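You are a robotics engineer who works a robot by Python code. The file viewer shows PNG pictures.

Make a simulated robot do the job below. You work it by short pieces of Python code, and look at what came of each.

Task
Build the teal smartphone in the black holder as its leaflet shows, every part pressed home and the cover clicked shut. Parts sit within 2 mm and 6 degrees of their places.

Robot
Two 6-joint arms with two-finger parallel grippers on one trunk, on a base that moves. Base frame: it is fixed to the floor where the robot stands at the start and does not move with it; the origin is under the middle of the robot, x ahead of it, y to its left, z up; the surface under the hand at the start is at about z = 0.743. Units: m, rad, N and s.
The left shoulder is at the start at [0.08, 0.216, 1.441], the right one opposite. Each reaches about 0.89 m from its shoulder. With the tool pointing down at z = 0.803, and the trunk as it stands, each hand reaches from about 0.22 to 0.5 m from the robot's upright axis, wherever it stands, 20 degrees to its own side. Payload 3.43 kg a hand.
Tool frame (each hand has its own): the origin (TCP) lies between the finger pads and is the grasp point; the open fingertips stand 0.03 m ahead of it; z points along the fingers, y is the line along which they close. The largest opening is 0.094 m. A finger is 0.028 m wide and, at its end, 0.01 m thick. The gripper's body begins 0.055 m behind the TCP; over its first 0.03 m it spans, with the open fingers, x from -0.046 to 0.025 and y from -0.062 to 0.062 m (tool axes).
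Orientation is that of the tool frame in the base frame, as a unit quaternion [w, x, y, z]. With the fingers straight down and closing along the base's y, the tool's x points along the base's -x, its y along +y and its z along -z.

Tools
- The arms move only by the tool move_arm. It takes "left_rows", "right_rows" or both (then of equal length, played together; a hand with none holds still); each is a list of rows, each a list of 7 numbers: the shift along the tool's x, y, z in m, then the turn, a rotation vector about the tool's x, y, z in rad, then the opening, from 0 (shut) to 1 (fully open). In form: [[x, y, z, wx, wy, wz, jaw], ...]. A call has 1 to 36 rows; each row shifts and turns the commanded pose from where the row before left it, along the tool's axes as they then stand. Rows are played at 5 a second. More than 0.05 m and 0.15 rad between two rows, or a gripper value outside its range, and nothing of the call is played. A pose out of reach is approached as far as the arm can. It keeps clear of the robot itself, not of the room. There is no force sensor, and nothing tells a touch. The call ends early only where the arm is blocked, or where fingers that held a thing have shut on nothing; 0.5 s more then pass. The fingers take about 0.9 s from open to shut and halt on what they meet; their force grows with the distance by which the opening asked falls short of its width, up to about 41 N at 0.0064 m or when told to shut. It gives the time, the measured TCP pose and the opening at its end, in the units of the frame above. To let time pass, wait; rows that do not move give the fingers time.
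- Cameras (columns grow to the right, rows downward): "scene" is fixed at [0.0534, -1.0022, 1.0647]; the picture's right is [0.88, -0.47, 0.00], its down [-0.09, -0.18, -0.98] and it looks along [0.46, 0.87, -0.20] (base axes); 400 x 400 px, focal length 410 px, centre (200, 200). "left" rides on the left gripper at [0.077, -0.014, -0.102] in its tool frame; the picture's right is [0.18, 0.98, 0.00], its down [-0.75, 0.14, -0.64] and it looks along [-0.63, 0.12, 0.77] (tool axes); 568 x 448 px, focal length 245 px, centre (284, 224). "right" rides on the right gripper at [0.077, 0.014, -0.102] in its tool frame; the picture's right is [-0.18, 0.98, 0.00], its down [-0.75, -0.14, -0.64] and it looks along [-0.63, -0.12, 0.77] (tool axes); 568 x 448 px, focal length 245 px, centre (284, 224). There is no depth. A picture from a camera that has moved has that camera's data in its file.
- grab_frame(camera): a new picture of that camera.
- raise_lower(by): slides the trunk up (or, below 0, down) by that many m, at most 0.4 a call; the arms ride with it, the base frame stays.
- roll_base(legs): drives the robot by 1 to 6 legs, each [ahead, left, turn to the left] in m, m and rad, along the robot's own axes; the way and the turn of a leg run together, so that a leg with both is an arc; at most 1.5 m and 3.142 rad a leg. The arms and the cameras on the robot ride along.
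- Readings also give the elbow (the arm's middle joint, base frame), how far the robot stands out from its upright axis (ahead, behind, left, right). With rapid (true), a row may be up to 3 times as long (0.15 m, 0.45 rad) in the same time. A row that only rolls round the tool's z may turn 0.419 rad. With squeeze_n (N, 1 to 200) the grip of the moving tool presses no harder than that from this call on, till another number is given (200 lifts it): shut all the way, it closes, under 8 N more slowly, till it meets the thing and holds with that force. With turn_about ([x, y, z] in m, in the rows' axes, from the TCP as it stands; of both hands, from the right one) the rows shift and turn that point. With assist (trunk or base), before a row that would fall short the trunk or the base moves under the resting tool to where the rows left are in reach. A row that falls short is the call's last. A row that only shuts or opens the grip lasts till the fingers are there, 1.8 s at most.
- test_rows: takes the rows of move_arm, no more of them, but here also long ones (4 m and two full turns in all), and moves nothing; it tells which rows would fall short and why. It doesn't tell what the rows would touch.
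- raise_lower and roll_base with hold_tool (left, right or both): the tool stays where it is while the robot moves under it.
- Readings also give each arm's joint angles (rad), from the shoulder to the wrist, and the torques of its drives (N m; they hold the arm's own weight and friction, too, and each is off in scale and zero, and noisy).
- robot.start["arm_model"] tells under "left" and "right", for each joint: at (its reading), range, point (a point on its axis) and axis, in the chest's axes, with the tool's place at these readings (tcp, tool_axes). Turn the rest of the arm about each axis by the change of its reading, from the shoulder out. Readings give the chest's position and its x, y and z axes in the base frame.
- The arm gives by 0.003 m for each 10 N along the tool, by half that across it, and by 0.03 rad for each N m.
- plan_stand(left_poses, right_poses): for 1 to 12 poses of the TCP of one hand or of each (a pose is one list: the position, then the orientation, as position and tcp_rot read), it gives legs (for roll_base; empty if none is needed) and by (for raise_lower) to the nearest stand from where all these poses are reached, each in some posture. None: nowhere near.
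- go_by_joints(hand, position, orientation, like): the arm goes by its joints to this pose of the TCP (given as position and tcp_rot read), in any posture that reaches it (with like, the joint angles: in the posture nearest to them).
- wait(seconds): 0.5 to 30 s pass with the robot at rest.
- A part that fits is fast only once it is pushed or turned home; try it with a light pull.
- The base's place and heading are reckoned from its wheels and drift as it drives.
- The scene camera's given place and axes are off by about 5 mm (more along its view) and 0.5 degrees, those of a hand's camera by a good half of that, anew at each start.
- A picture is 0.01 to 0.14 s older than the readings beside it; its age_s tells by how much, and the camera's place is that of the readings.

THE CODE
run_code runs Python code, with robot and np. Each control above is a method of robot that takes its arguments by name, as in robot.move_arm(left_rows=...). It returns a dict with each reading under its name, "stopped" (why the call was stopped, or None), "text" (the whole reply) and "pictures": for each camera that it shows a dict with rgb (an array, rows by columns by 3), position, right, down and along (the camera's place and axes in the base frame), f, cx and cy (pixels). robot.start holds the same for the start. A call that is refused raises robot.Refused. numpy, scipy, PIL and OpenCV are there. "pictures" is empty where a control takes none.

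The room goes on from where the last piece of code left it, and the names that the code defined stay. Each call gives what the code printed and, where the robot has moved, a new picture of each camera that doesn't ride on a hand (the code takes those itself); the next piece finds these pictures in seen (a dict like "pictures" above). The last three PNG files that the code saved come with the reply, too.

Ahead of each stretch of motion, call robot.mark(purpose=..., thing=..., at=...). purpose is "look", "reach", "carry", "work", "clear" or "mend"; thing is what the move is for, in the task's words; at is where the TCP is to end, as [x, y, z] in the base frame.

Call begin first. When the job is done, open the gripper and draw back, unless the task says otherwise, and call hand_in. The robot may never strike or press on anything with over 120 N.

Request:
begin()

```text
The code runs in /workdir/runs/start0.
t: 0.0
left_position: [0.524, -0.0885, 0.9996]
left_tcp_rot: [0.0, 0.0, 1.0, 0.0]
left_opening: 0.094
left_joint angles: [-0.602, 0.557, 0.0, 1.295, 0.0, -1.852, 0.6]
left_joint torques: [1.65, 16.11, 0.44, 6.78, 0.11, -0.08, 0.04]
left_elbow: [0.2633, 0.0881, 1.1539]
right_position: [0.3342, -0.3955, 0.9704]
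right_tcp_rot: [-0.001, -0.001, 1.0, 0.0]
right_opening: 0.0938
right_joint angles: [0.618, -0.086, 0.0, 2.091, 0.0, -2.004, -0.618]
right_joint torques: [0.06, 7.5, 0.09, 7.99, -0.03, -0.01, 0.01]
right_elbow: [0.0854, -0.2215, 1.0767]
trunk travel left (down, up): [-0.772, 0.068]
robot x, y, heading: [0.0021, 0.0012, 0.001]
stands out: [0.577, 0.332, 0.313, 0.457]
chest position: [0.0007, -0.0002, 1.4407]
chest axes: [[1.0, 0.0, -0.0002], [0.0, 1.0, 0.0001], [0.0002, -0.0001, 1.0]]
at 0 s; pictures: scene
```

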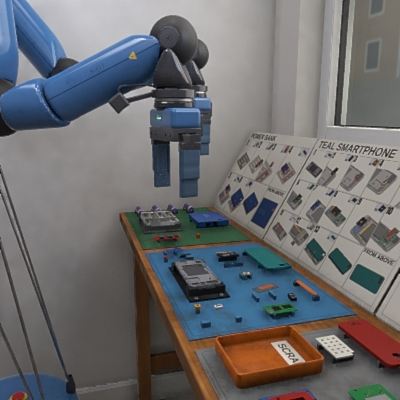

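```python
from PIL import Image
import cv2, json
print({k:v for k,v in robot.start.items() if k not in('pictures','text')})
def save(p,name,scale=2,crop=None):
    im=Image.fromarray(p['rgb'] if isinstance(p,dict) else p)
    if crop: im=im.crop(crop)
    im=im.resize((int(im.width*scale),int(im.height*scale)),Image.LANCZOS)
    im.save(name)
P={}
for c in ['scene','left','right']:
    r=robot.grab_frame(camera=c)
    p=r['pictures'][c];P[c]=p
    print(c,{k:v for k,v in p.items() if k!='rgb'})
    save(p,c+'0.png',2.5)
```

```text
{'stopped': None, 't': 0.0, 'left_position': [0.524, -0.0885, 0.9996], 'left_tcp_rot': [0.0, 0.0, 1.0, 0.0], 'left_opening': 0.094, 'left_joint angles': [-0.602, 0.557, 0.0, 1.295, 0.0, -1.852, 0.6], 'left_joint torques': [1.65, 16.11, 0.44, 6.78, 0.11, -0.08, 0.04], 'left_elbow': [0.2633, 0.0881, 1.1539], 'right_position': [0.3342, -0.3955, 0.9704], 'right_tcp_rot': [-0.001, -0.001, 1.0, 0.0], 'right_opening': 0.0938, 'right_joint angles': [0.618, -0.086, 0.0, 2.091, 0.0, -2.004, -0.618], 'right_joint torques': [0.06, 7.5, 0.09, 7.99, -0.03, -0.01, 0.01], 'right_elbow': [0.0854, -0.2215, 1.0767], 'trunk travel left (down, up)': [-0.772, 0.068], 'robot x, y, heading': [0.0021, 0.0012, 0.001], 'stands out': [0.577, 0.332, 0.313, 0.457], 'chest position': [0.0007, -0.0002, 1.4407], 'chest axes': [[1.0, 0.0, -0.0002], [0.0, 1.0, 0.0001], [0.0002, -0.0001, 1.0]], 'arm_model': {'left': {'at': [-0.60127, 0.55711, 0.0, 1.29521, 0.0, -1.85232, 0.60092], 'range': [[-1.8675, 1.8675], [-1.15192, 2.16421], [0.0, 0.0], [0.03491, 2.56563], [-2.86234, 2.86234], [-2.00713, 2.00713], [-3.00197, 3.00197]], 'point': [[0.0797, 0.2158, 0.1021], [0.0797, 0.2158, 0.0002], [0.1271, 0.1832, -0.0921], [0.2637, 0.0896, -0.2878], [0.3527, 0.0285, -0.2951], [0.5237, -0.0888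, -0.2351], [0.5237, -0.0888, -0.3051]], 'axis': [[-0.0002, 0.0001, 1.0], [-0.5657, -0.8246, 0.0], [0.0, 0.0, 0.0], [-0.5657, -0.8246, 0.0], [-0.7921, 0.5434, -0.2779], [-0.5657, -0.8246, -0.0001], [-0.0002, 0.0, 1.0]], 'slides': [False, False, False, False, False, False, False], 'tcp': [0.5238, -0.0888, -0.4401], 'tool_axes': [[-1.0, 0.0003, -0.0002], [0.0003, 1.0, 0.0], [0.0002, 0.0, -1.0]]}, 'right': {'at': [0.61767, -0.0857, 0.0, 2.09038, -0.00017, -2.00434, -0.61802], 'range': [[-1.8675, 1.8675], [-1.15192, 2.16421], [0.0, 0.0], [0.03491, 2.56563], [-2.86234, 2.86234], [-2.00713, 2.00713], [-3.00197, 3.00197]], 'point': [[0.0797, -0.2155, 0.1021], [0.0797, -0.2155, 0.0002], [0.0722, -0.2101, -0.1081], [0.0846, -0.2189, -0.364], [0.1724, -0.2813, -0.3549], [0.3321, -0.3948, -0.2641], [0.3321, -0.3948, -0.3341]], 'axis': [[0.0002, -0.0001, -1.0], [-0.5792, -0.8152, 0.0], [0.0, 0.0, 0.0], [-0.5792, -0.8152, 0.0], [0.7396, -0.5255, 0.4205], [-0.5792, -0.8152, 0.0002], [0.0003, -0.0004, -1.0]], 'slides': [False, False, False, False, False, False, False], 'tcp': [0.3322, -0.3949, -0.4691], 'tool_axes': [[-1.0, -0.0003, -0.0003], [-0.0003, 1.0, -0.0004], [0.0003, -0.0004, -1.0]]}}}
scene {'position': array([ 0.0534, -1.0022,  1.0647]), 'right': array([ 0.8838, -0.4679,  0.    ]), 'down': array([-0.0946, -0.1787, -0.9793]), 'along': array([ 0.4583,  0.8655, -0.2022]), 'f': 409.9, 'cx': 200.0, 'cy': 200.0, 'age_s': 0.024}
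left {'position': array([ 0.448 , -0.1043,  1.1015]), 'right': array([-1.832e-01,  9.831e-01, -7.000e-04]), 'down': array([0.7546, 0.1411, 0.6408]), 'along': array([ 0.6301,  0.1168, -0.7677]), 'f': 244.9, 'cx': 284.0, 'cy': 224.0, 'age_s': 0.027}
right {'position': array([ 0.2549, -0.3804,  1.073 ]), 'right': array([ 1.836e-01,  9.830e-01, -2.000e-04]), 'down': array([ 0.7525, -0.1404,  0.6435]), 'along': array([ 0.6325, -0.1184, -0.7654]), 'f': 244.9, 'cx': 284.0, 'cy': 224.0, 'age_s': 0.04}
at 0 s; pictures: scene0.png, left0.png, right0.png
```

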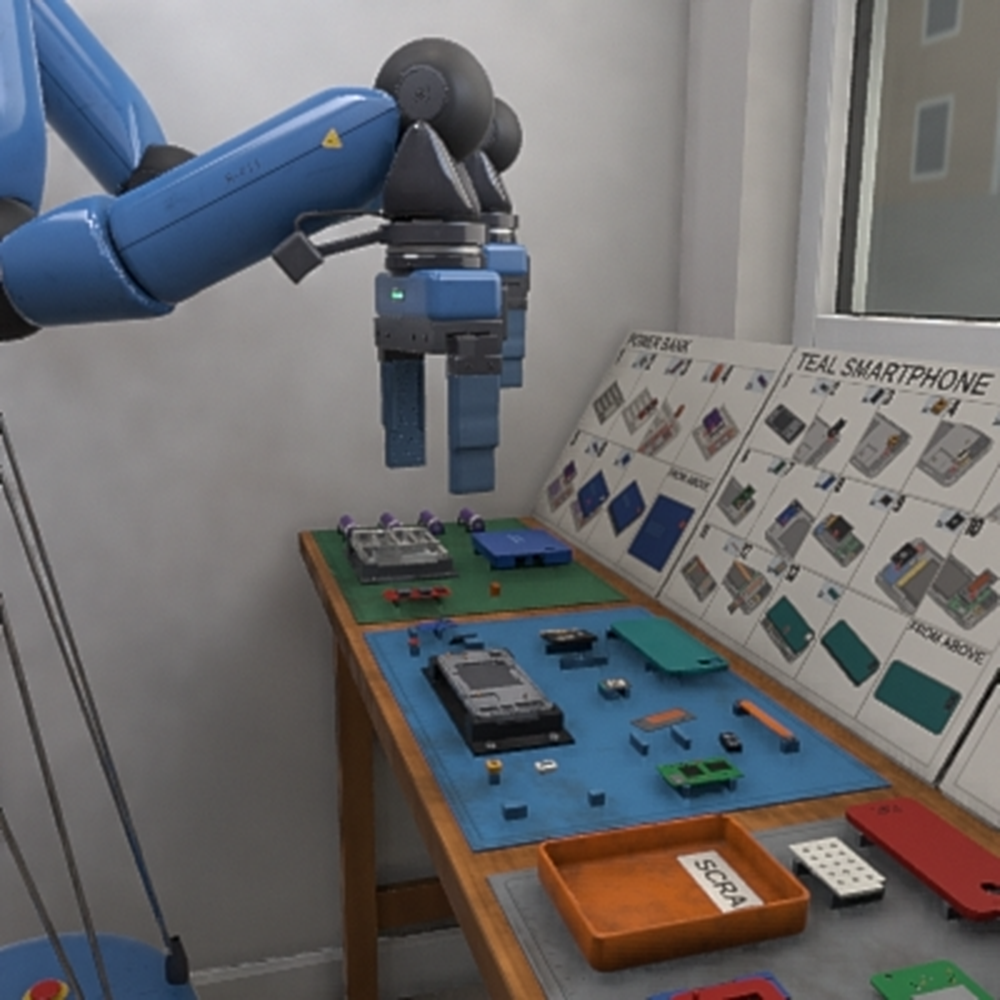

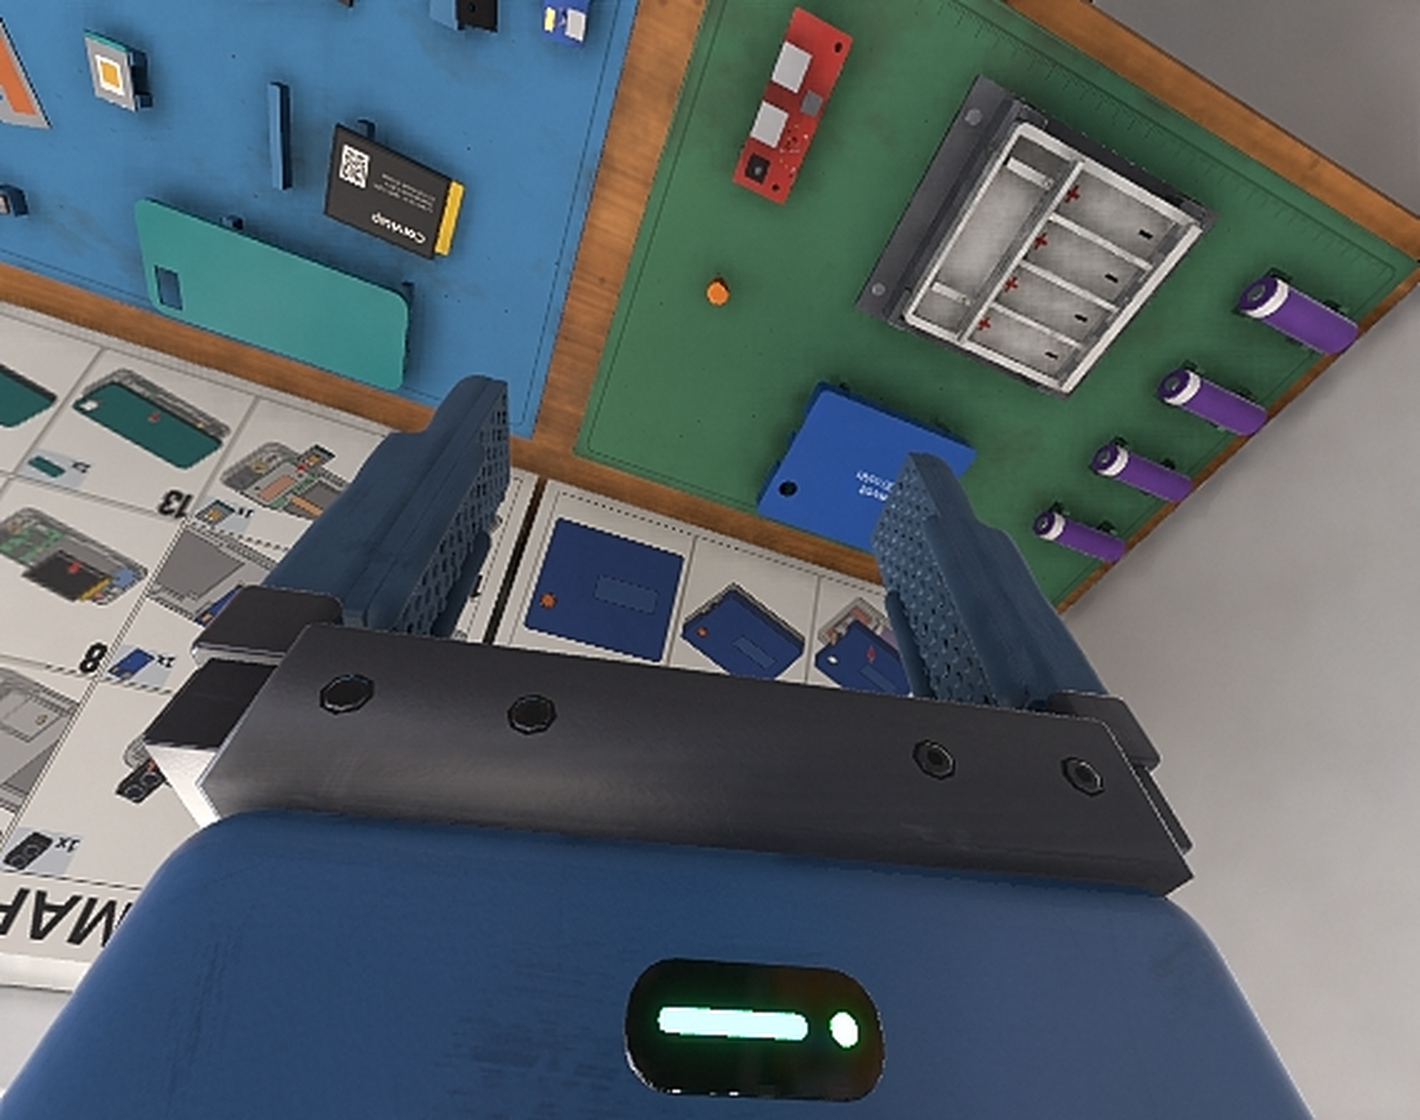

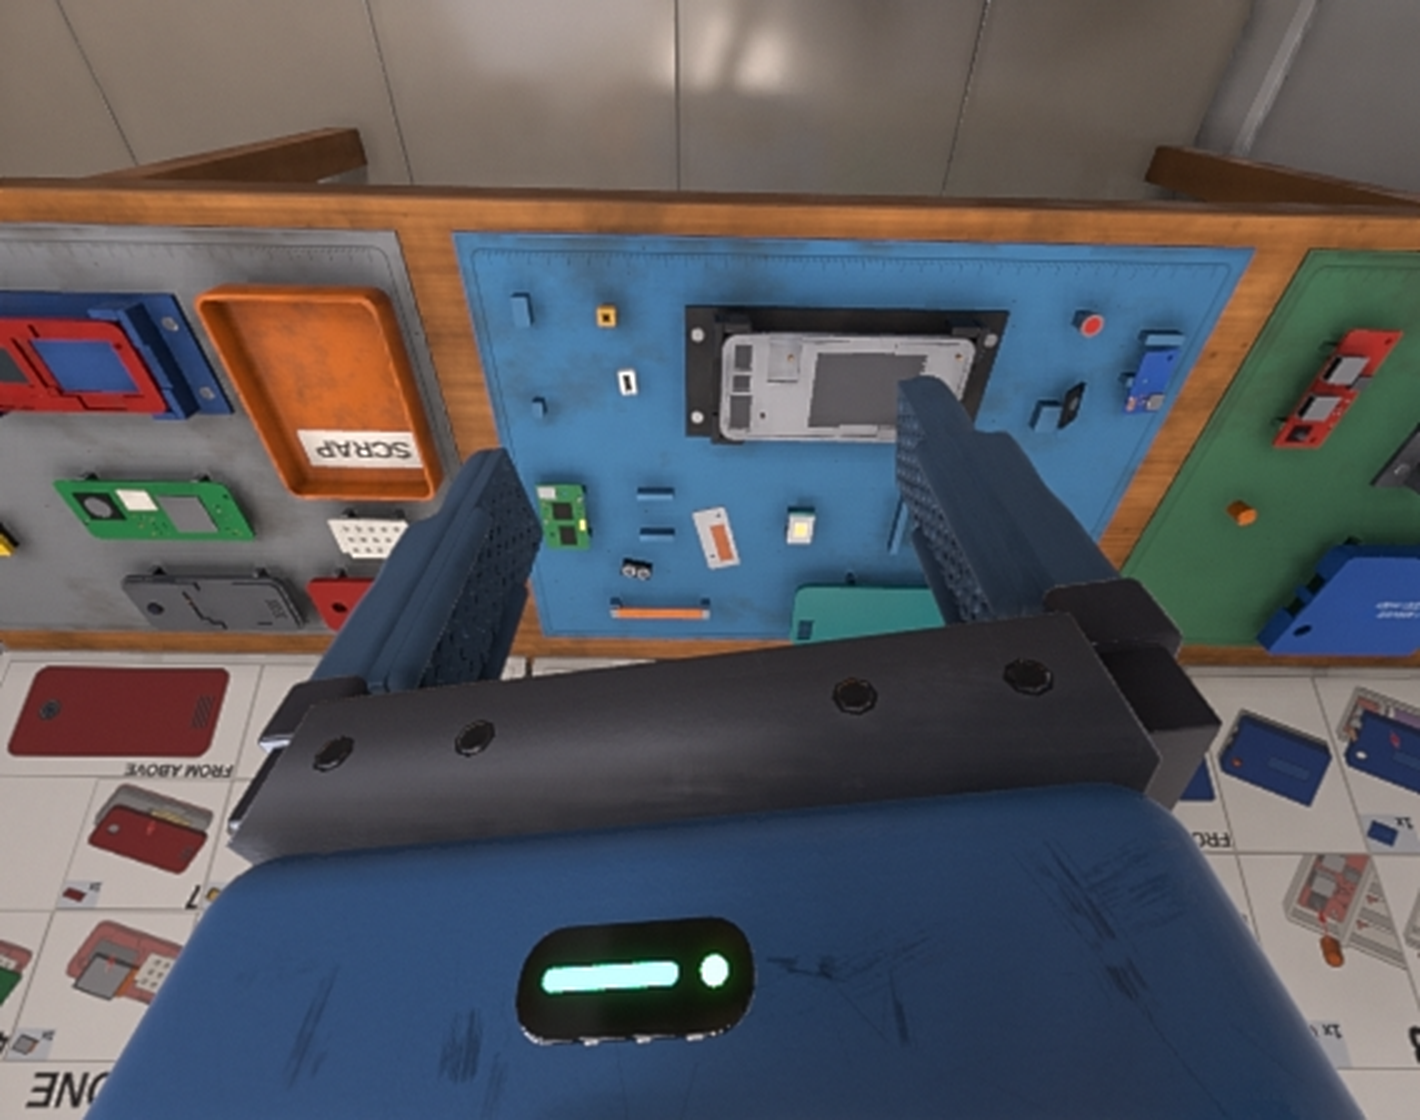

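```python
from scipy.spatial.transform import Rotation as Rot
def ray(p,u,v):
    d=np.array(p['along'])+np.array(p['right'])*(u-p['cx'])/p['f']+np.array(p['down'])*(v-p['cy'])/p['f']
    return np.array(p['position']),d
def onz(p,u,v,z):
    o,d=ray(p,u,v); return o+d*(z-o[2])/d[2]
def proj(p,X):
    X=np.asarray(X,float)-np.array(p['position'])
    z=X@np.array(p['along'])
    return np.stack([p['cx']+p['f']*(X@np.array(p['right']))/z,p['cy']+p['f']*(X@np.array(p['down']))/z],-1)
def rect(p,O,U,V,w,h):
    # O top-left corner; U,V per-pixel vectors
    g=np.array(O)[None,None]+np.arange(w)[None,:,None]*np.array(U)+np.arange(h)[:,None,None]*np.array(V)
    uv=proj(p,g).astype(np.float32)
    return cv2.remap(p['rgb'],uv[...,0]-0.5,uv[...,1]-0.5,cv2.INTER_CUBIC)
def ortho(p,x0,x1,y0,y1,z,res=0.0005,grid=0.05):
    # up = +x, right=-y
    w=int(round((y1-y0)/res));h=int(round((x1-x0)/res))
    im=rect(p,[x1,y1,z],[0,-res,0],[-res,0,0],w,h).copy()
    if grid:
        for x in np.arange(np.ceil(x0/grid)*grid,x1,grid):
            r=int(round((x1-x)/res)); cv2.line(im,(0,r),(10,r),(255,255,0),1); cv2.putText(im,'%.3f'%x,(12,r+4),0,0.4,(255,255,0),1)
            for y in np.arange(np.ceil(y0/grid)*grid,y1,grid):
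                c=int(round((y1-y)/res)); cv2.drawMarker(im,(c,r),(255,255,0),0,5,1)
        for y in np.arange(np.ceil(y0/grid)*grid,y1,grid):
            c=int(round((y1-y)/res)); cv2.line(im,(c,0),(c,10),(255,255,0),1); cv2.putText(im,'%.3f'%y,(c-20,22),0,0.4,(255,255,0),1)
    return im
save(ortho(P['right'],0.15,0.75,-0.75,-0.05,0.745),'o1.png',1)
save(P['scene'],'s1.png',6,crop=(250,130,400,320))
save(P['scene'],'s2.png',6,crop=(140,235,360,345))
for uv in [(455,233),(1255,250),(542,635)]:
    print(onz(P['right'],uv[0]/2.5,uv[1]/2.5,0.744))
for uv in [(365,632),(470,850),(888,785),(640,607),(930,785),(660,600)]:
    print(onz(P['scene'],uv[0]/2.5,uv[1]/2.5,0.744))
```

```text
[ 0.30062279 -0.51473706  0.744     ]
[ 0.37997675 -0.13088737  0.744     ]
[ 0.57804573 -0.57464743  0.744     ]
[ 0.37540642 -0.11913021  0.744     ]
[ 0.29249594 -0.51329288  0.744     ]
[ 0.57147151 -0.57061696  0.744     ]
[ 0.65293658 -0.17750649  0.744     ]
[ 0.59595051 -0.58357659  0.744     ]
[ 0.68567934 -0.16749972  0.744     ]
at 0 s; pictures: o1.png, s1.png, s2.png
```

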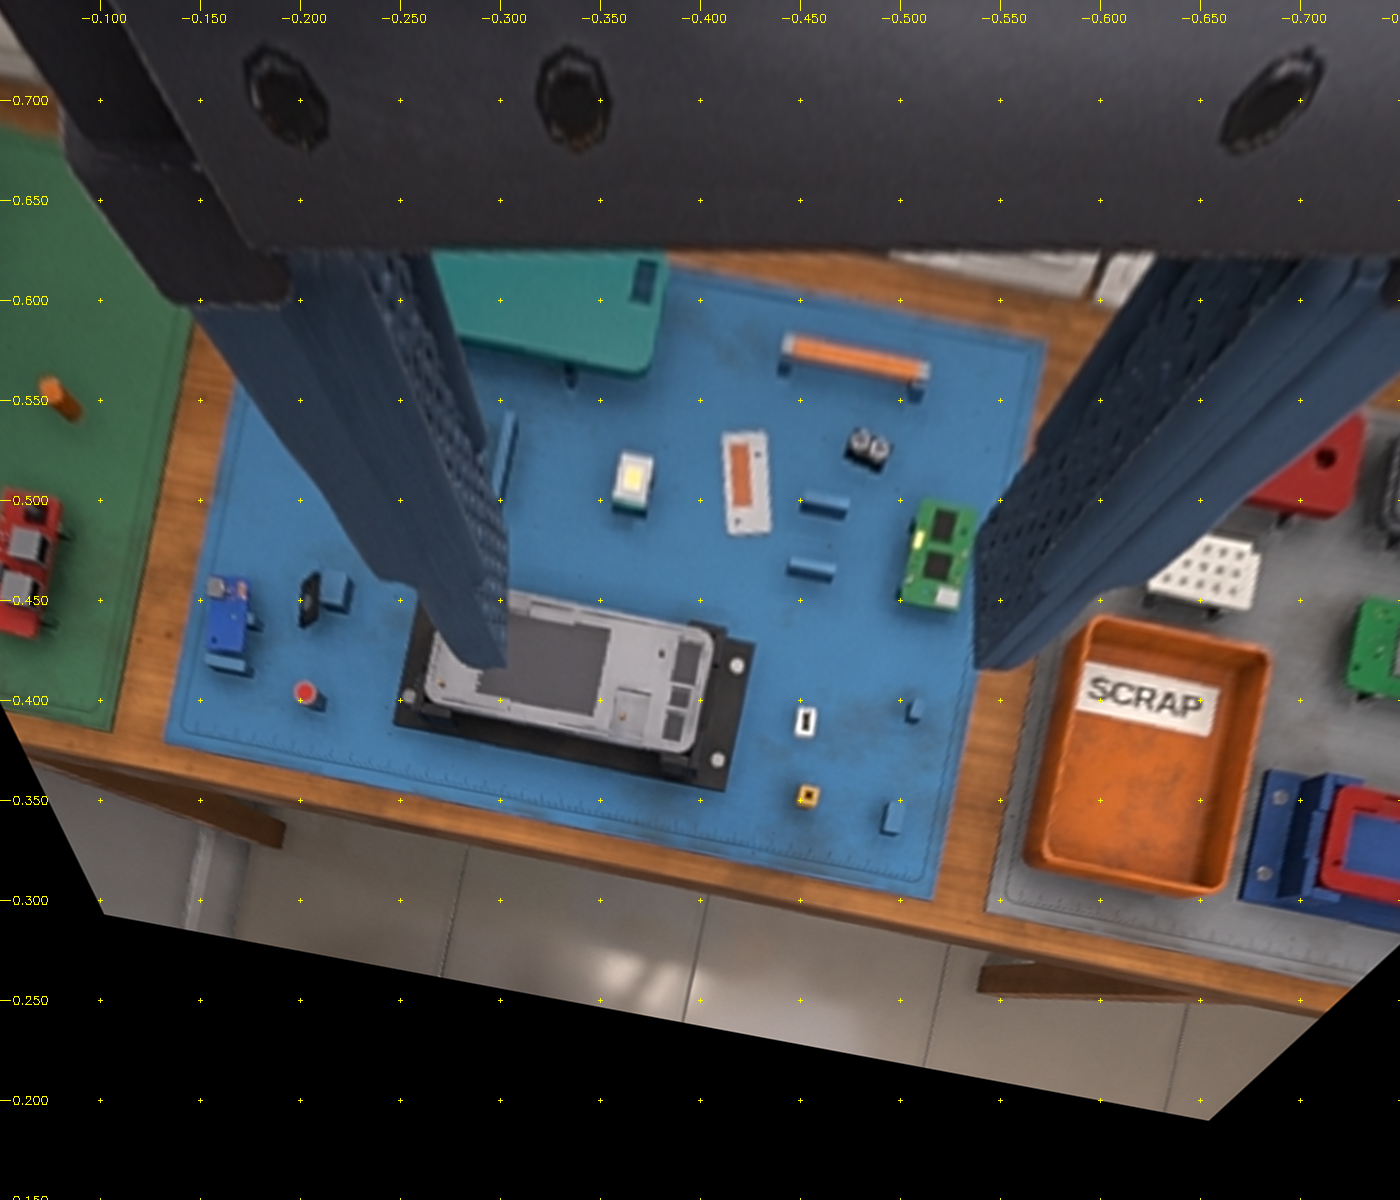

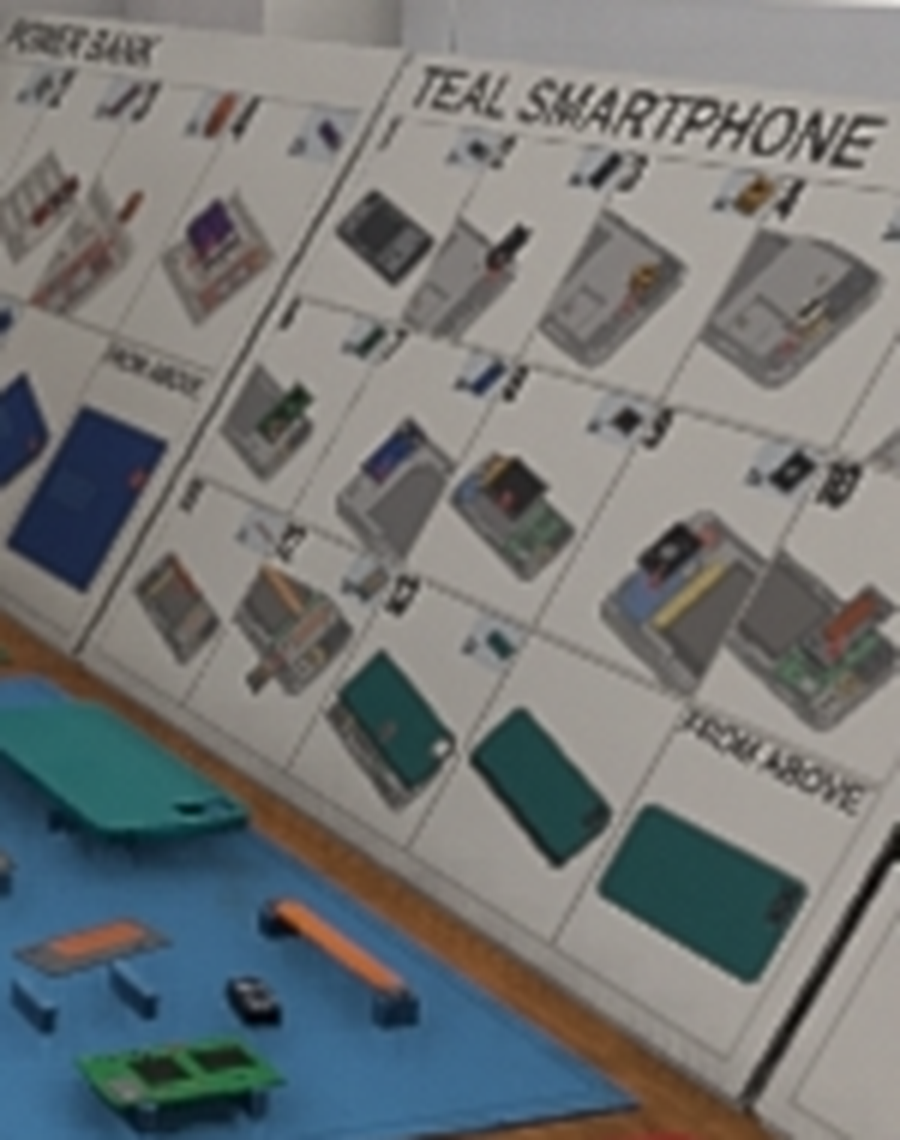

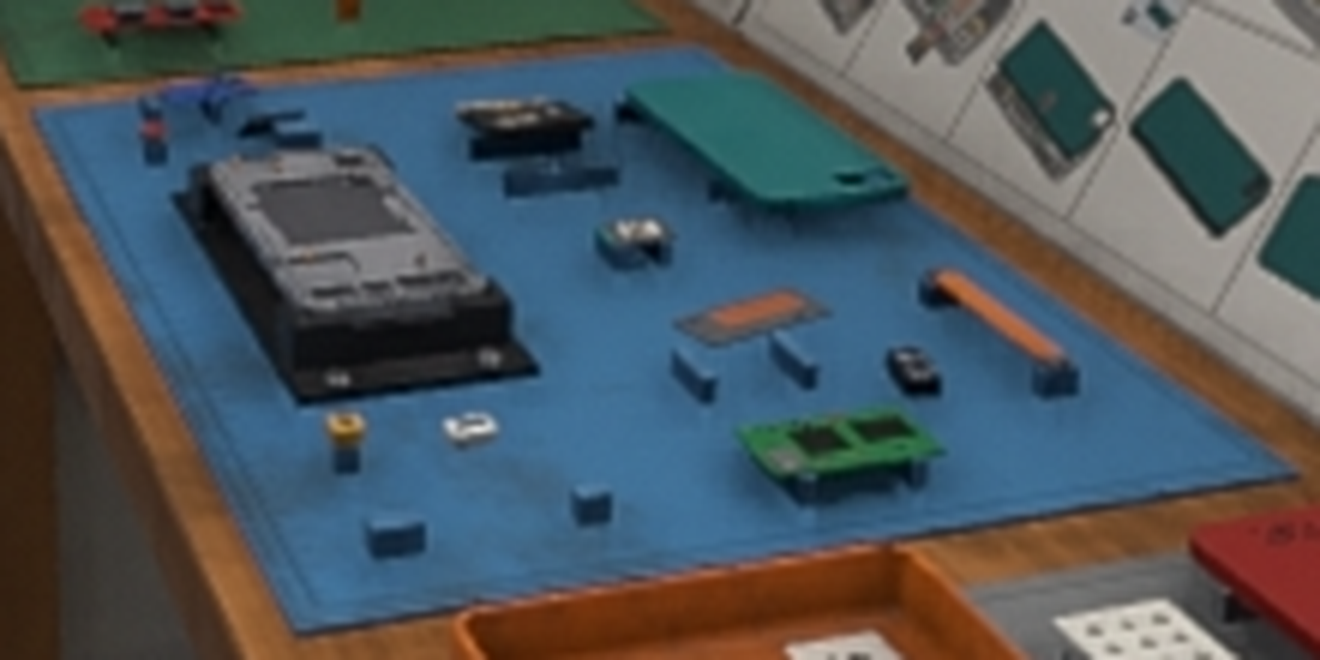

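```python
r=robot.grab_frame(camera='right')
print(r['text'])
print([k for k in r.keys()])
print(np.abs(r['pictures']['right']['rgb'].astype(int)-P['right']['rgb']).mean(), r['pictures']['right']['position'])
th=np.radians(-11.7); ex=np.array([np.cos(th),np.sin(th),0]); ey=np.array([-np.sin(th),np.cos(th),0]); ez=np.array([0,0,1.])
BL=onz(P['scene'],250+78/6,130+655/6,0.745); BR=onz(P['scene'],250+742/6,130+1100/6,0.745)
o,d=ray(P['scene'],250+410/6,130+52/6)
TL=o+d*((BL-o)@ey)/(d@ey)
print(BL,BR,TL,np.linalg.norm(TL-BL),np.degrees(np.arctan2((TL-BL)[2],(TL-BL)@ex)))
for uv in [(345,145),(1165,165)]:
    print(onz(P['right'],uv[0]/2.5,uv[1]/2.5,0.0))
U=(BR-BL);U/=np.linalg.norm(U);V=(BL-TL);V/=np.linalg.norm(V)
save(rect(P['scene'],TL,U*0.0004,V*0.0004,1100,800),'l1.png',1)
save(rect(P['left'],TL,U*0.0004,V*0.0004,1100,800),'l2.png',1)
import os; print(os.cpu_count())
```

```text
taken
['stopped', 'text', 'taken', 'pictures']
1.2942564239604293 [ 0.2549 -0.3804  1.073 ]
[ 0.68582788 -0.16287487  0.745     ] [ 0.59861317 -0.58456612  0.745     ] [ 0.83105275 -0.19294949  1.00520302] 0.2995001780943658 60.31843274353512
[ 0.2664916  -0.92451662  0.        ]
[0.5125018  0.25820311 0.        ]
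2
at 0 s; pictures: l1.png, l2.png
```

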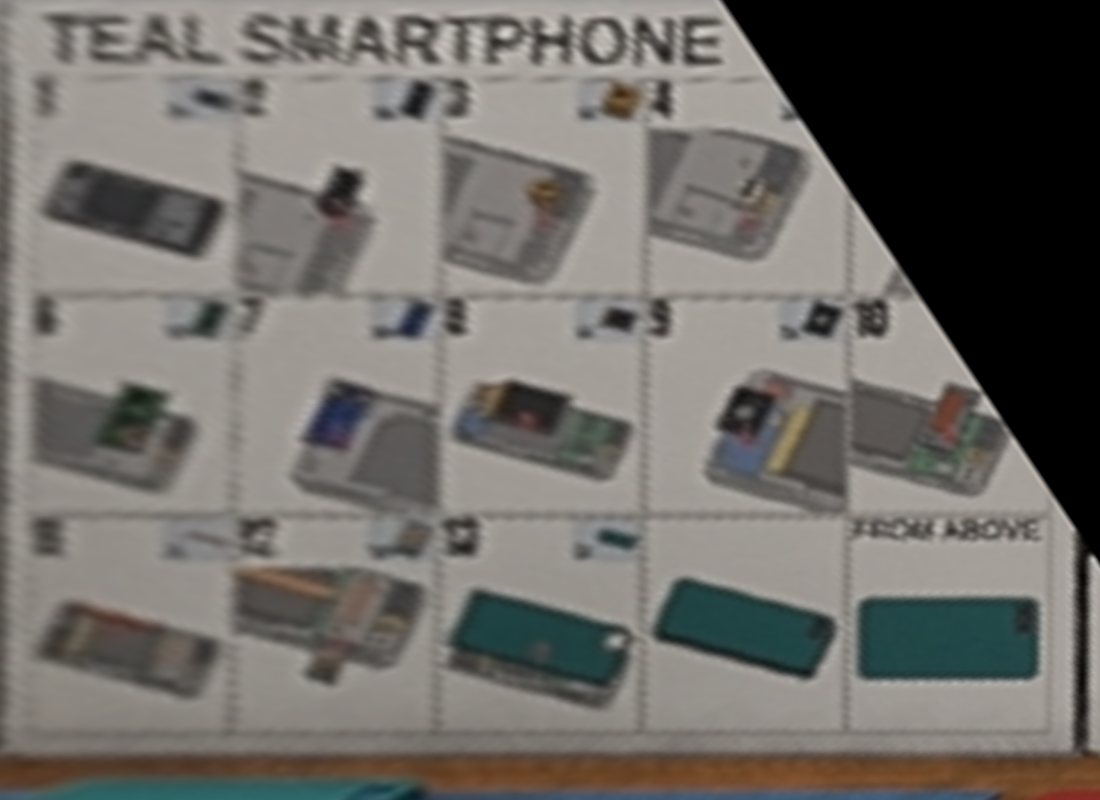

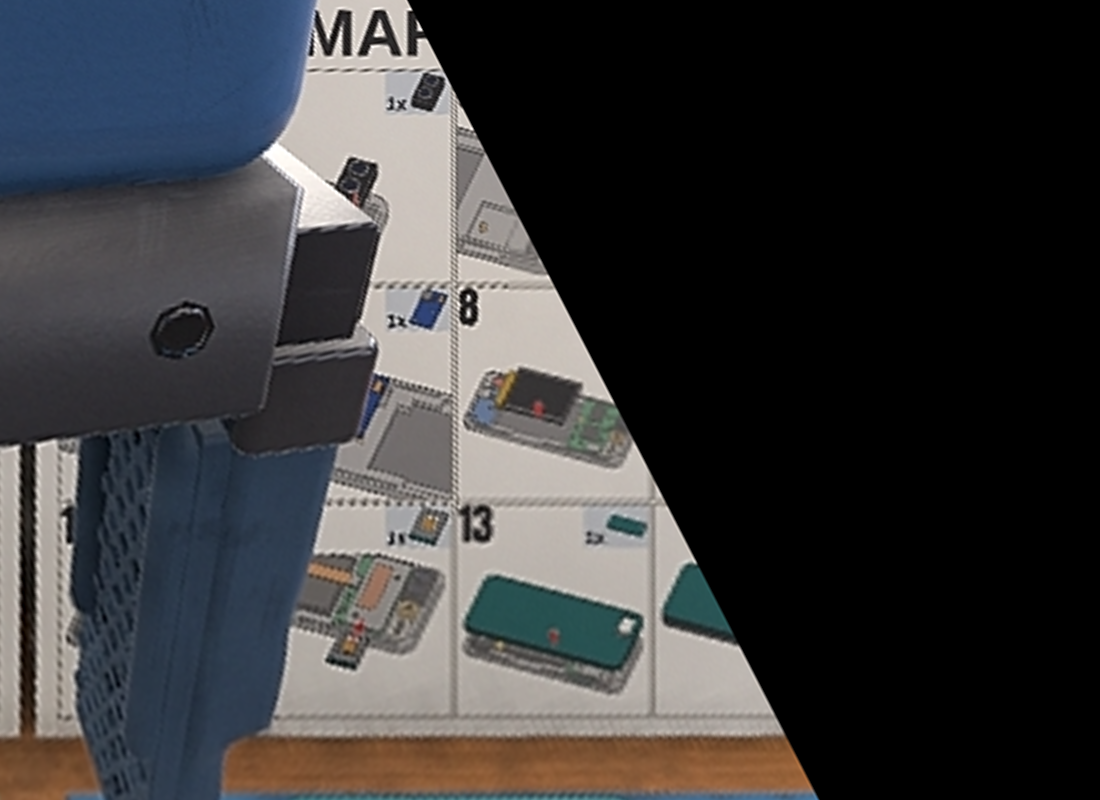

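```python
import time
def grab(c,n=8):
    acc=0
    for i in range(n):
        p=robot.grab_frame(camera=c)['pictures'][c]
        acc=acc+p['rgb'].astype(np.float32)
    p=dict(p); p['raw']=acc/n; p['rgb']=np.clip(acc/n+0.5,0,255).astype(np.uint8); p['cam']=c
    return p
def deconv(a,s,k=0.003):
    pad=16
    a=np.pad(a,((pad,pad),(pad,pad),(0,0)),mode='reflect')
    fy=np.fft.fftfreq(a.shape[0])[:,None];fx=np.fft.rfftfreq(a.shape[1])[None]
    x=np.arange(-5,6);g=np.exp(-x**2/(2*s*s));g/=g.sum()
    H=sum(g[i]*np.cos(2*np.pi*fx*x[i]) for i in range(11))*sum(g[i]*np.cos(2*np.pi*fy*x[i]) for i in range(11))
    W=H/(H*H+k)*(1+k)
    o=np.fft.irfft2(np.fft.rfft2(a,axes=(0,1))*W[...,None],s=a.shape[:2],axes=(0,1))
    return o[pad:-pad,pad:-pad]
t=time.time(); R0=grab('right',12); L0=grab('left',8); S0=grab('scene',8); print(time.time()-t)
ims=[np.clip(x,0,255).astype(np.uint8)[100:260,190:490] for x in [R0['raw'],deconv(R0['raw'],0.6),deconv(R0['raw'],0.75)]]
save(np.vstack(ims),'d.png',3.5)
```

```text
7.1198790073394775
at 0 s; pictures: d.png
```

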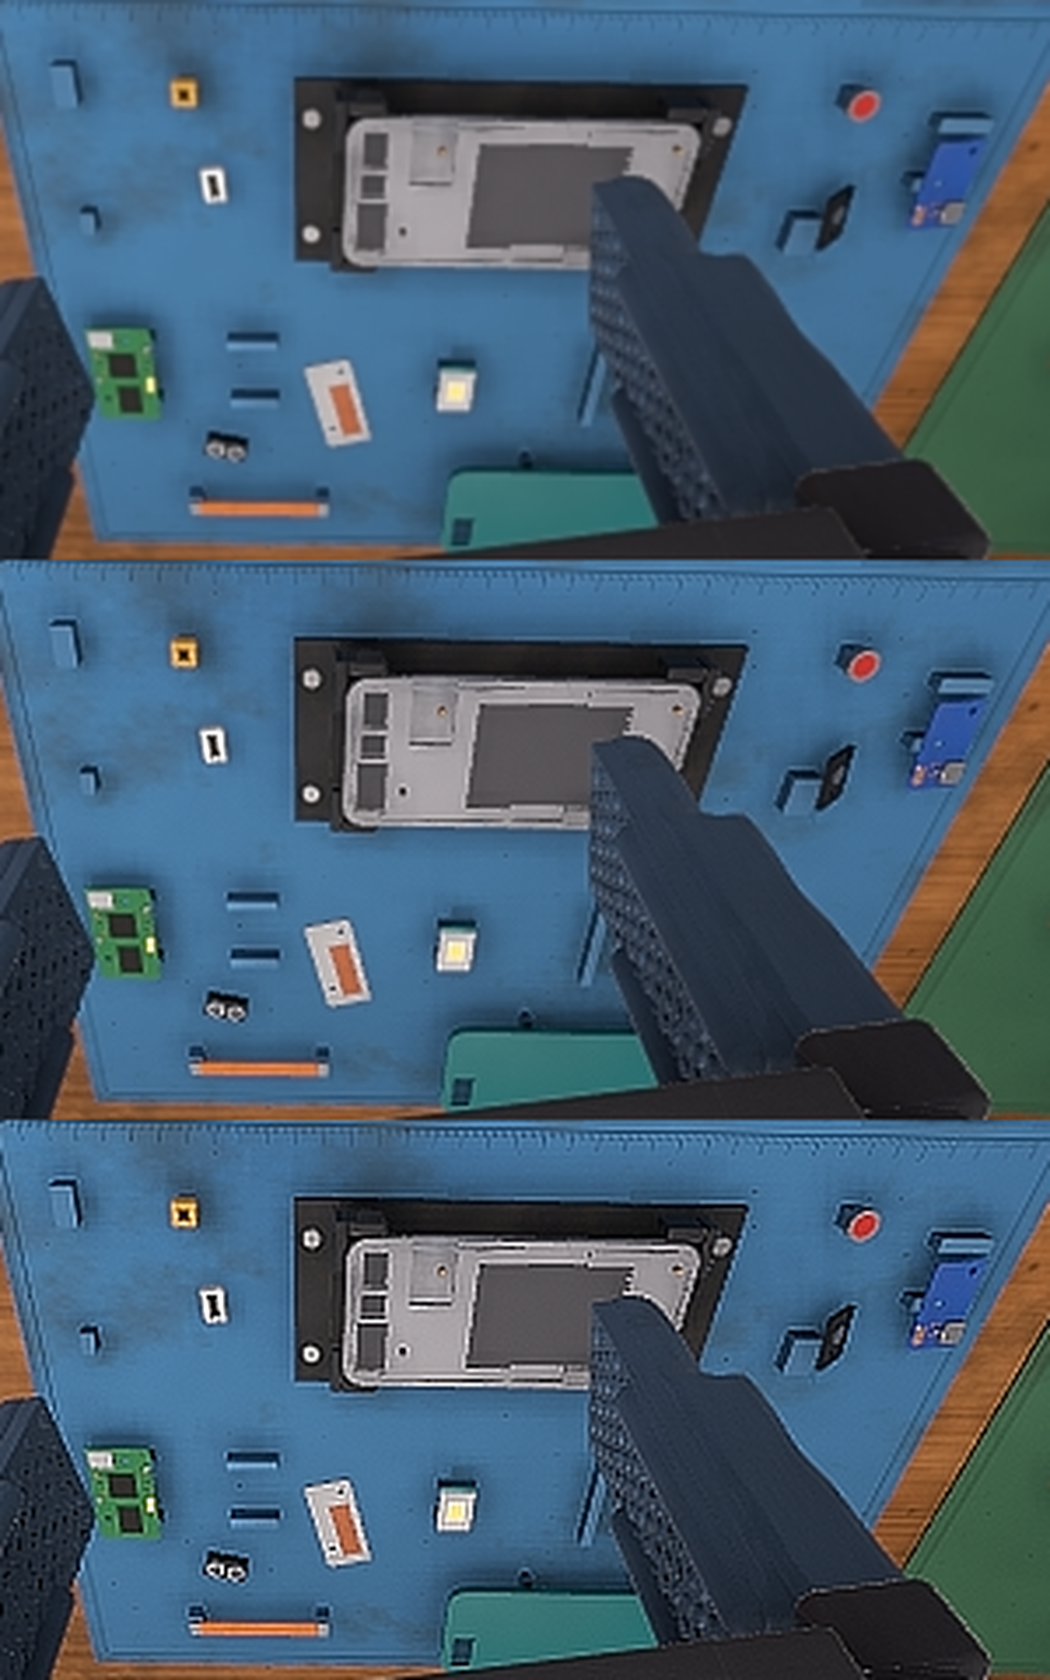

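```python
Rb=Rot.from_euler('z',th).as_matrix()   # bench->base
Rd=np.diag([-1.,1,-1])
def b2w(p): return Rb@np.asarray(p,float)
def w2b(p): return Rb.T@np.asarray(p,float)
def q2R(q): return Rot.from_quat([q[1],q[2],q[3],q[0]]).as_matrix()
def ori(yaw=0,tilt=0,roll=0):  # bench frame, degrees
    return Rot.from_euler('ZYX',[yaw,-tilt,roll],degrees=True).as_matrix()@Rd
def unori(R):
    a=Rot.from_matrix(R@Rd.T).as_euler('ZYX',degrees=True); return np.array([a[0],-a[1],a[2]])
def fk(r,h='right'):
    m=robot.start['arm_model'][h]; q=np.array(r[h+'_joint angles'])-np.array(m['at'])
    p=np.array(m['tcp']); R=np.array(m['tool_axes']).T
    for i in range(6,-1,-1):
        a=np.array(m['axis'][i]); 
        if not a.any(): continue
        Q=Rot.from_rotvec(a/np.linalg.norm(a)*q[i]).as_matrix(); c=np.array(m['point'][i])
        p=c+Q@(p-c); R=Q@R
    return p,R
np.set_printoptions(precision=4,suppress=True,linewidth=160)
def grab(c,n=6):
    acc=0
    for i in range(n):
        p=robot.grab_frame(camera=c)['pictures'][c]
        acc=acc+p['rgb'].astype(np.float32)
    p=dict(p); a=acc/n
    if c=='right': a=deconv(a,0.6)
    p['rgb']=np.clip(a+0.5,0,255).astype(np.uint8); p['cam']=c
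    for k in ['position','right','down','along']: p[k]=w2b(p[k])   # bench frame from here on
    p['read']=LAST
    return p
LAST=robot.start
IM={}
IM['r0']=grab('right'); IM['l0']=grab('left'); IM['s0']=grab('scene')
robot.mark(purpose='reach',thing='teal smartphone parts',at=[0.333,-0.395,0.861])
LAST=r=robot.raise_lower(by=-0.11)
print(r['text'])
IM['r1']=grab('right'); IM['l1']=grab('left')
print(fk(r)[0],fk(robot.start)[0],b2w(IM['r1']['position']))
save(IM['r1']['rgb'][::-1,::-1],'a.png',3,crop=(0,170,568,448))
```

```text
t: 1.9
left_position: [0.5257, -0.089, 0.8902]
left_tcp_rot: [0.0, 0.0, 1.0, 0.0]
left_opening: 0.094
left_joint angles: [-0.602, 0.559, 0.0, 1.297, 0.0, -1.855, 0.6]
left_joint torques: [1.59, 15.69, 0.44, 6.66, 0.11, -0.05, 0.05]
left_elbow: [0.268, 0.0887, 1.0433]
right_position: [0.3321, -0.3943, 0.8623]
right_tcp_rot: [-0.001, -0.001, 1.0, 0.0]
right_opening: 0.0938
right_joint angles: [0.618, -0.086, 0.0, 2.093, 0.0, -2.005, -0.618]
right_joint torques: [-0.34, 7.85, 0.08, 7.81, -0.02, 0.07, 0.03]
right_elbow: [0.0852, -0.2193, 0.9661]
trunk travel left (down, up): [-0.662, 0.178]
robot x, y, heading: [0.0021, 0.0012, 0.001]
stands out: [0.577, 0.332, 0.313, 0.457]
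chest position: [-0.0001, -0.0002, 1.3296]
chest axes: [[1.0, 0.0, -0.0002], [0.0, 1.0, 0.0001], [0.0002, -0.0001, 1.0]]
[ 0.3322 -0.395  -0.4684] [ 0.3322 -0.395  -0.469 ] [ 0.256  -0.3798  0.9638]
at 2 s; pictures: scene, a.png
```

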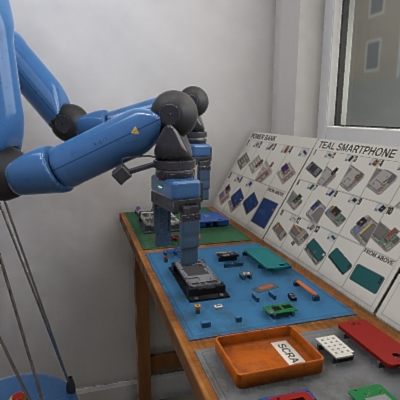

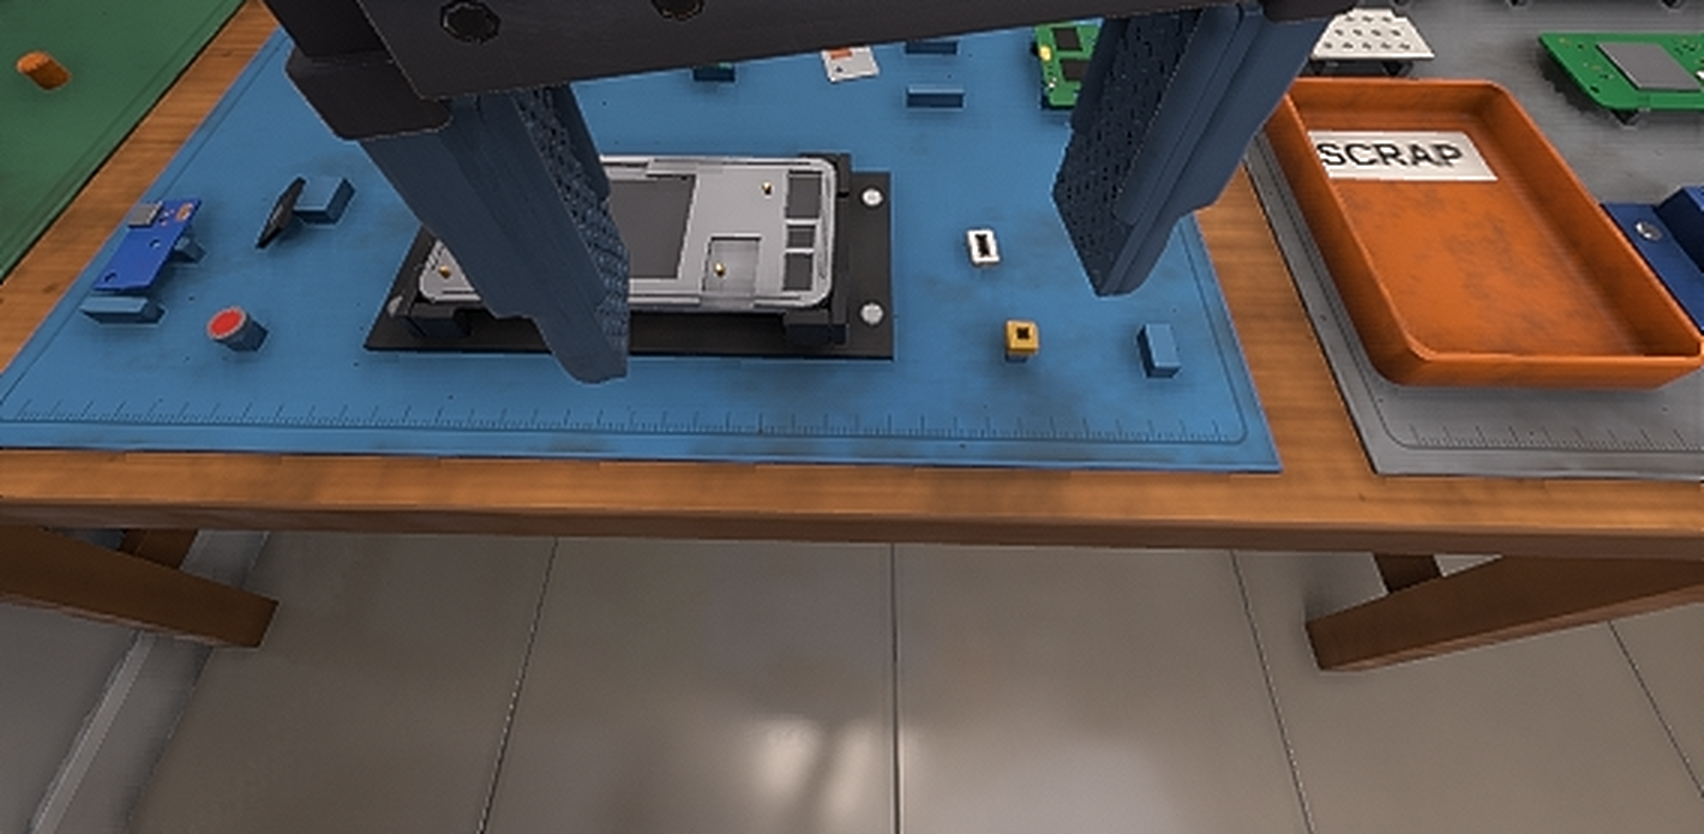

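```python
from scipy.spatial.transform import Slerp
from scipy.ndimage import gaussian_filter1d
CH=np.array([0.0,0,1.3305])
CMD={}
for h in ['left','right']:
    m=robot.start['arm_model'][h]
    CMD[h]=dict(p=w2b(np.array(m['tcp'])+CH),R=Rb.T@Rd,j=0.094)
print(CMD)
LOG=[]
def mkrows(h,wps,v=0.035,w=0.12,wz=0.3,n=None,smooth=0.06):
    c=CMD[h]; ps=[c['p']];Rs=[c['R']];js=[c['j']]
    for p,R,j in wps:
        ps.append(ps[-1] if p is None else np.asarray(p,float)); Rs.append(Rs[-1] if R is None else R); js.append(js[-1] if j is None else j)
    rv=[Rot.from_matrix(Rs[i].T@Rs[i+1]).as_rotvec() for i in range(len(wps))]
    d=[max(np.linalg.norm(ps[i+1]-ps[i])/v,np.linalg.norm(rv[i])/w,abs(js[i+1]-js[i])/0.025,1e-3) for i in range(len(wps))]
    T=np.r_[0,np.cumsum(d)]
    if n is None: n=int(np.ceil(T[-1]))+(1 if T[-1]>2 else 0)
    sp=np.ones(n)
    if n>=4: sp[0]=sp[-1]=0.5
    s=np.cumsum(sp)/sp.sum()*T[-1]; s[-1]=T[-1]
    sl=Slerp(T,Rot.from_matrix(Rs)); ps=np.array(ps)
    rows=[];p0=c['p'];R0=c['R']
    for si in s:
        p=np.array([np.interp(si,T,ps[:,k]) for k in range(3)]);R=sl(si).as_matrix();j=np.interp(si,T,js)
        rows.append([float(x) for x in list(R0.T@(p-p0))+list(Rot.from_matrix(R0.T@R).as_rotvec())+[np.clip(j/0.094,0,1)]])
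        p0,R0=p,R
    return rows,dict(p=ps[-1].copy(),R=Rs[-1].copy(),j=js[-1])
def meas(r,h='right'):
    p,R=fk(r,h); return w2b(p+CH),Rb.T@R
def report(r,h='right'):
    p,R=meas(r,h); c=CMD[h]
    print('t',r['t'],'stopped:',r['stopped'],'cmd',c['p'],unori(c['R']).round(1),'| fk-cmd mm',((p-c['p'])*1e3).round(1),'read-cmd',((w2b(r[h+'_position'])-c['p'])*1e3).round(1),'drot',np.degrees(Rot.from_matrix(Rb.T@q2R(r[h+'_tcp_rot'])@c['R'].T).as_rotvec()).round(2),'open',r[h+'_opening'],'tq',r[h+'_joint torques'])
def go(wps,h='right',test=False,sq=None,quiet=False,**k):
    global LAST
    rows,end=mkrows(h,wps,**k)
    if test:
        print(len(rows),robot.test_rows(**{h+'_rows':rows[:36]})['text']); return
    kw={} if sq is None else {'squeeze_n':sq}
    for i in range(0,len(rows),36):
        r=robot.move_arm(**{h+'_rows':rows[i:i+36]},**kw)
        if r['stopped']: break
    CMD[h]=end; LAST=r; LOG.append((h,end,{k:v for k,v in r.items() if k!='pictures'}))
    if not quiet: report(r,h)
    if r['stopped']: print(r['text']); raise RuntimeError('stopped')
    return r
def shot(name,c='right',n=6):
    p=grab(c,n)
    if c in CMD: p['cmd']={k:np.copy(v) for k,v in CMD[c].items()}
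    IM[name]=p; return p
def mark(purpose,thing,p): robot.mark(purpose=purpose,thing=thing,at=[float(x) for x in b2w(p)])
def show(name,f='a.png',s=3,crop=(0,170,568,448)):
    save(IM[name]['rgb'][::-1,::-1],f,s,crop=crop)
IM['r1']['cmd']=dict(CMD['right']); IM['l1']['cmd']=dict(CMD['left'])
IM['r0']['cmd']=dict(CMD['right'],p=CMD['right']['p']+[0,0,0.11]); IM['l0']['cmd']=dict(CMD['left'],p=CMD['left']['p']+[0,0,0.11])
mark('look','leaflet',[0.76,-0.14,0.966])
r=go([([0.515,-0.29,0.825],ori(10),None)]); print(r['text'],r['pictures'].keys()); shot('r2')
go([([0.545,-0.17,0.825],ori(10),None)],test=True)
show('r2')
```

```text
{'left': {'p': array([0.5309, 0.0193, 0.8904]), 'R': array([[-0.9792, -0.2028,  0.    ],
       [-0.2028,  0.9792,  0.    ],
       [ 0.    ,  0.    , -1.    ]]), 'j': 0.094}, 'right': {'p': array([ 0.4054, -0.3193,  0.8614]), 'R': array([[-0.9792, -0.2028,  0.    ],
       [-0.2028,  0.9792,  0.    ],
       [ 0.    ,  0.    , -1.    ]]), 'j': 0.094}}
t 3.3 stopped: None cmd [ 0.515 -0.29   0.825] [10. -0.  0.] | fk-cmd mm [-0.2 -0.2  0.9] read-cmd [ 0.6 -0.6 -1. ] drot [ 0.2   0.16 -0.13] open 0.0938 tq [0.17, 12.34, 0.1, 8.53, 0.11, 0.02, 0.0]
t: 3.3
left_position: [0.5241, -0.0896, 0.8888]
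left_tcp_rot: [0.0, 0.0, 1.0, 0.0]
left_opening: 0.094
left_joint angles: [-0.602, 0.557, 0.0, 1.297, 0.0, -1.854, 0.6]
left_joint torques: [1.31, 16.34, 0.4, 6.53, 0.17, -0.09, 0.04]
left_elbow: [0.268, 0.0887, 1.0433]
right_position: [0.446, -0.3891, 0.824]
right_tcp_rot: [-0.001, 0.016, 1.0, 0.002]
right_opening: 0.0938
right_joint angles: [0.443, 0.147, 0.0, 1.707, 0.002, -1.857, -0.412]
right_joint torques: [0.17, 12.34, 0.1, 8.53, 0.11, 0.02, 0.0]
right_elbow: [0.1609, -0.2529, 0.9767]
right joints allow a turn about the tool's z of: [3.316, -2.443]
trunk travel left (down, up): [-0.662, 0.178]
robot x, y, heading: [0.0021, 0.0012, 0.001]
stands out: [0.577, 0.332, 0.313, 0.451]
chest position: [0.0001, -0.0003, 1.3296]
chest axes: [[1.0, 0.0, -0.0004], [0.0, 1.0, 0.0002], [0.0004, -0.0002, 1.0]] dict_keys([])
5 every row is in reach
at 3 s; pictures: scene, a.png
```

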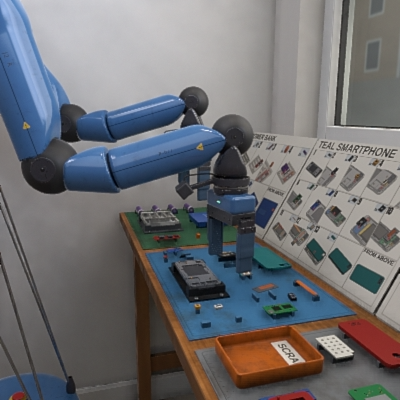

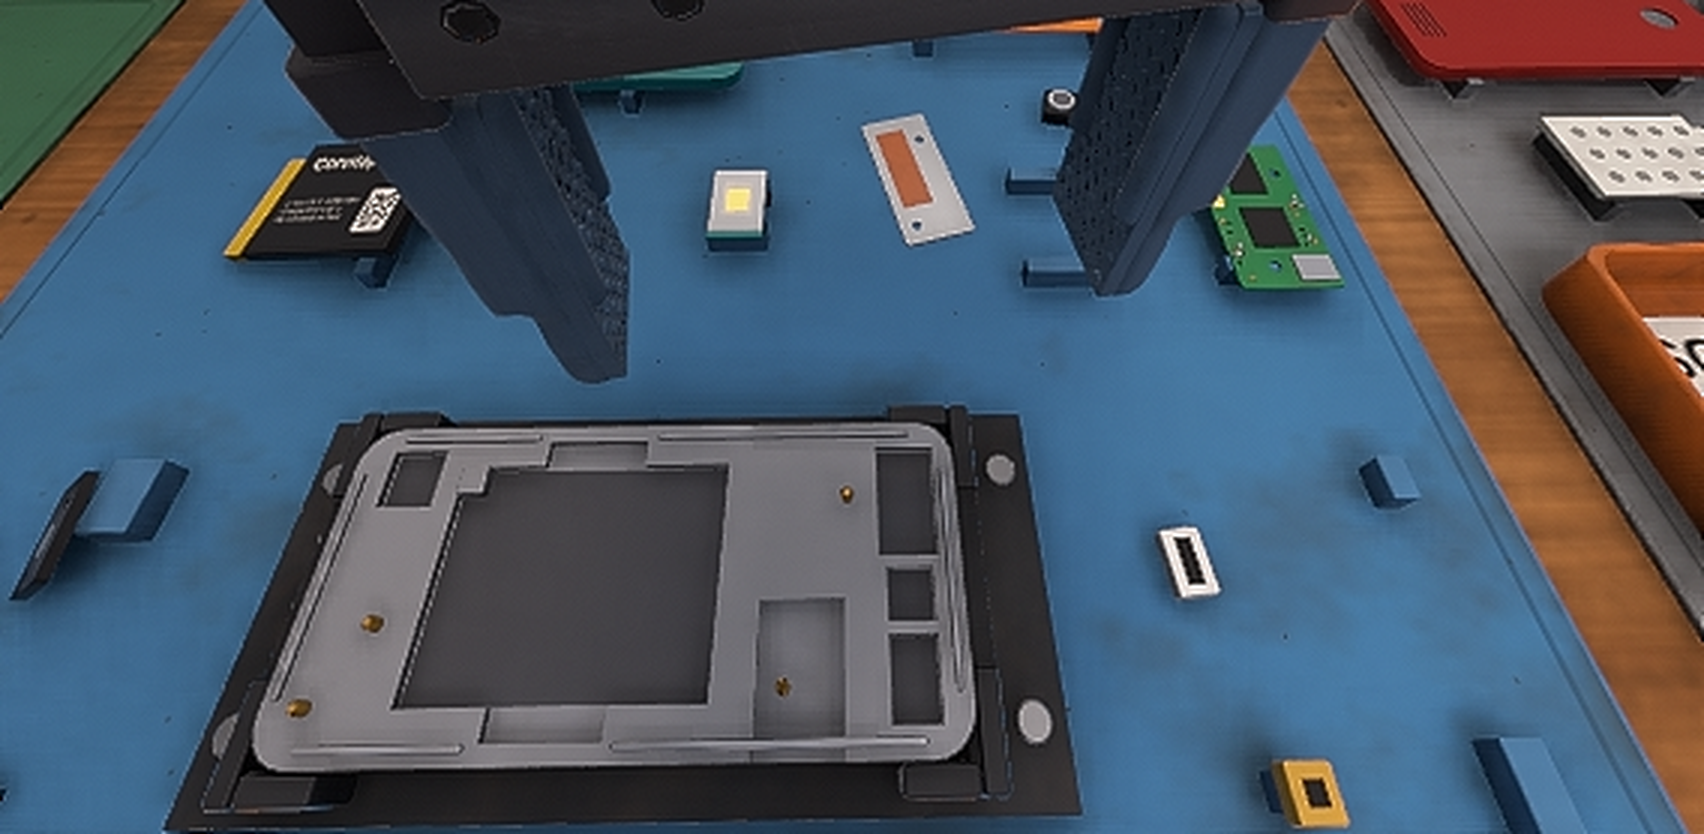

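```python
go([([0.535,-0.16,0.825],ori(10),None)]); shot('r3')
show('r3')
go([([0.66,-0.15,0.92],ori(10,20),None),([0.755,-0.145,0.966],ori(0,35)@Rot.from_euler('z',-10,degrees=True).as_matrix(),None)],test=True)
```

```text
t 4.7 stopped: None cmd [ 0.535 -0.16   0.825] [10. -0.  0.] | fk-cmd mm [-0.2  0.7 -0.5] read-cmd [ 1.1  0.2 -0.7] drot [ 0.09  0.13 -0.13] open 0.0938 tq [0.47, 12.31, 0.04, 8.6, 0.08, 0.09, -0.02]
9 every row is in reach
at 5 s; pictures: scene, a.png
```

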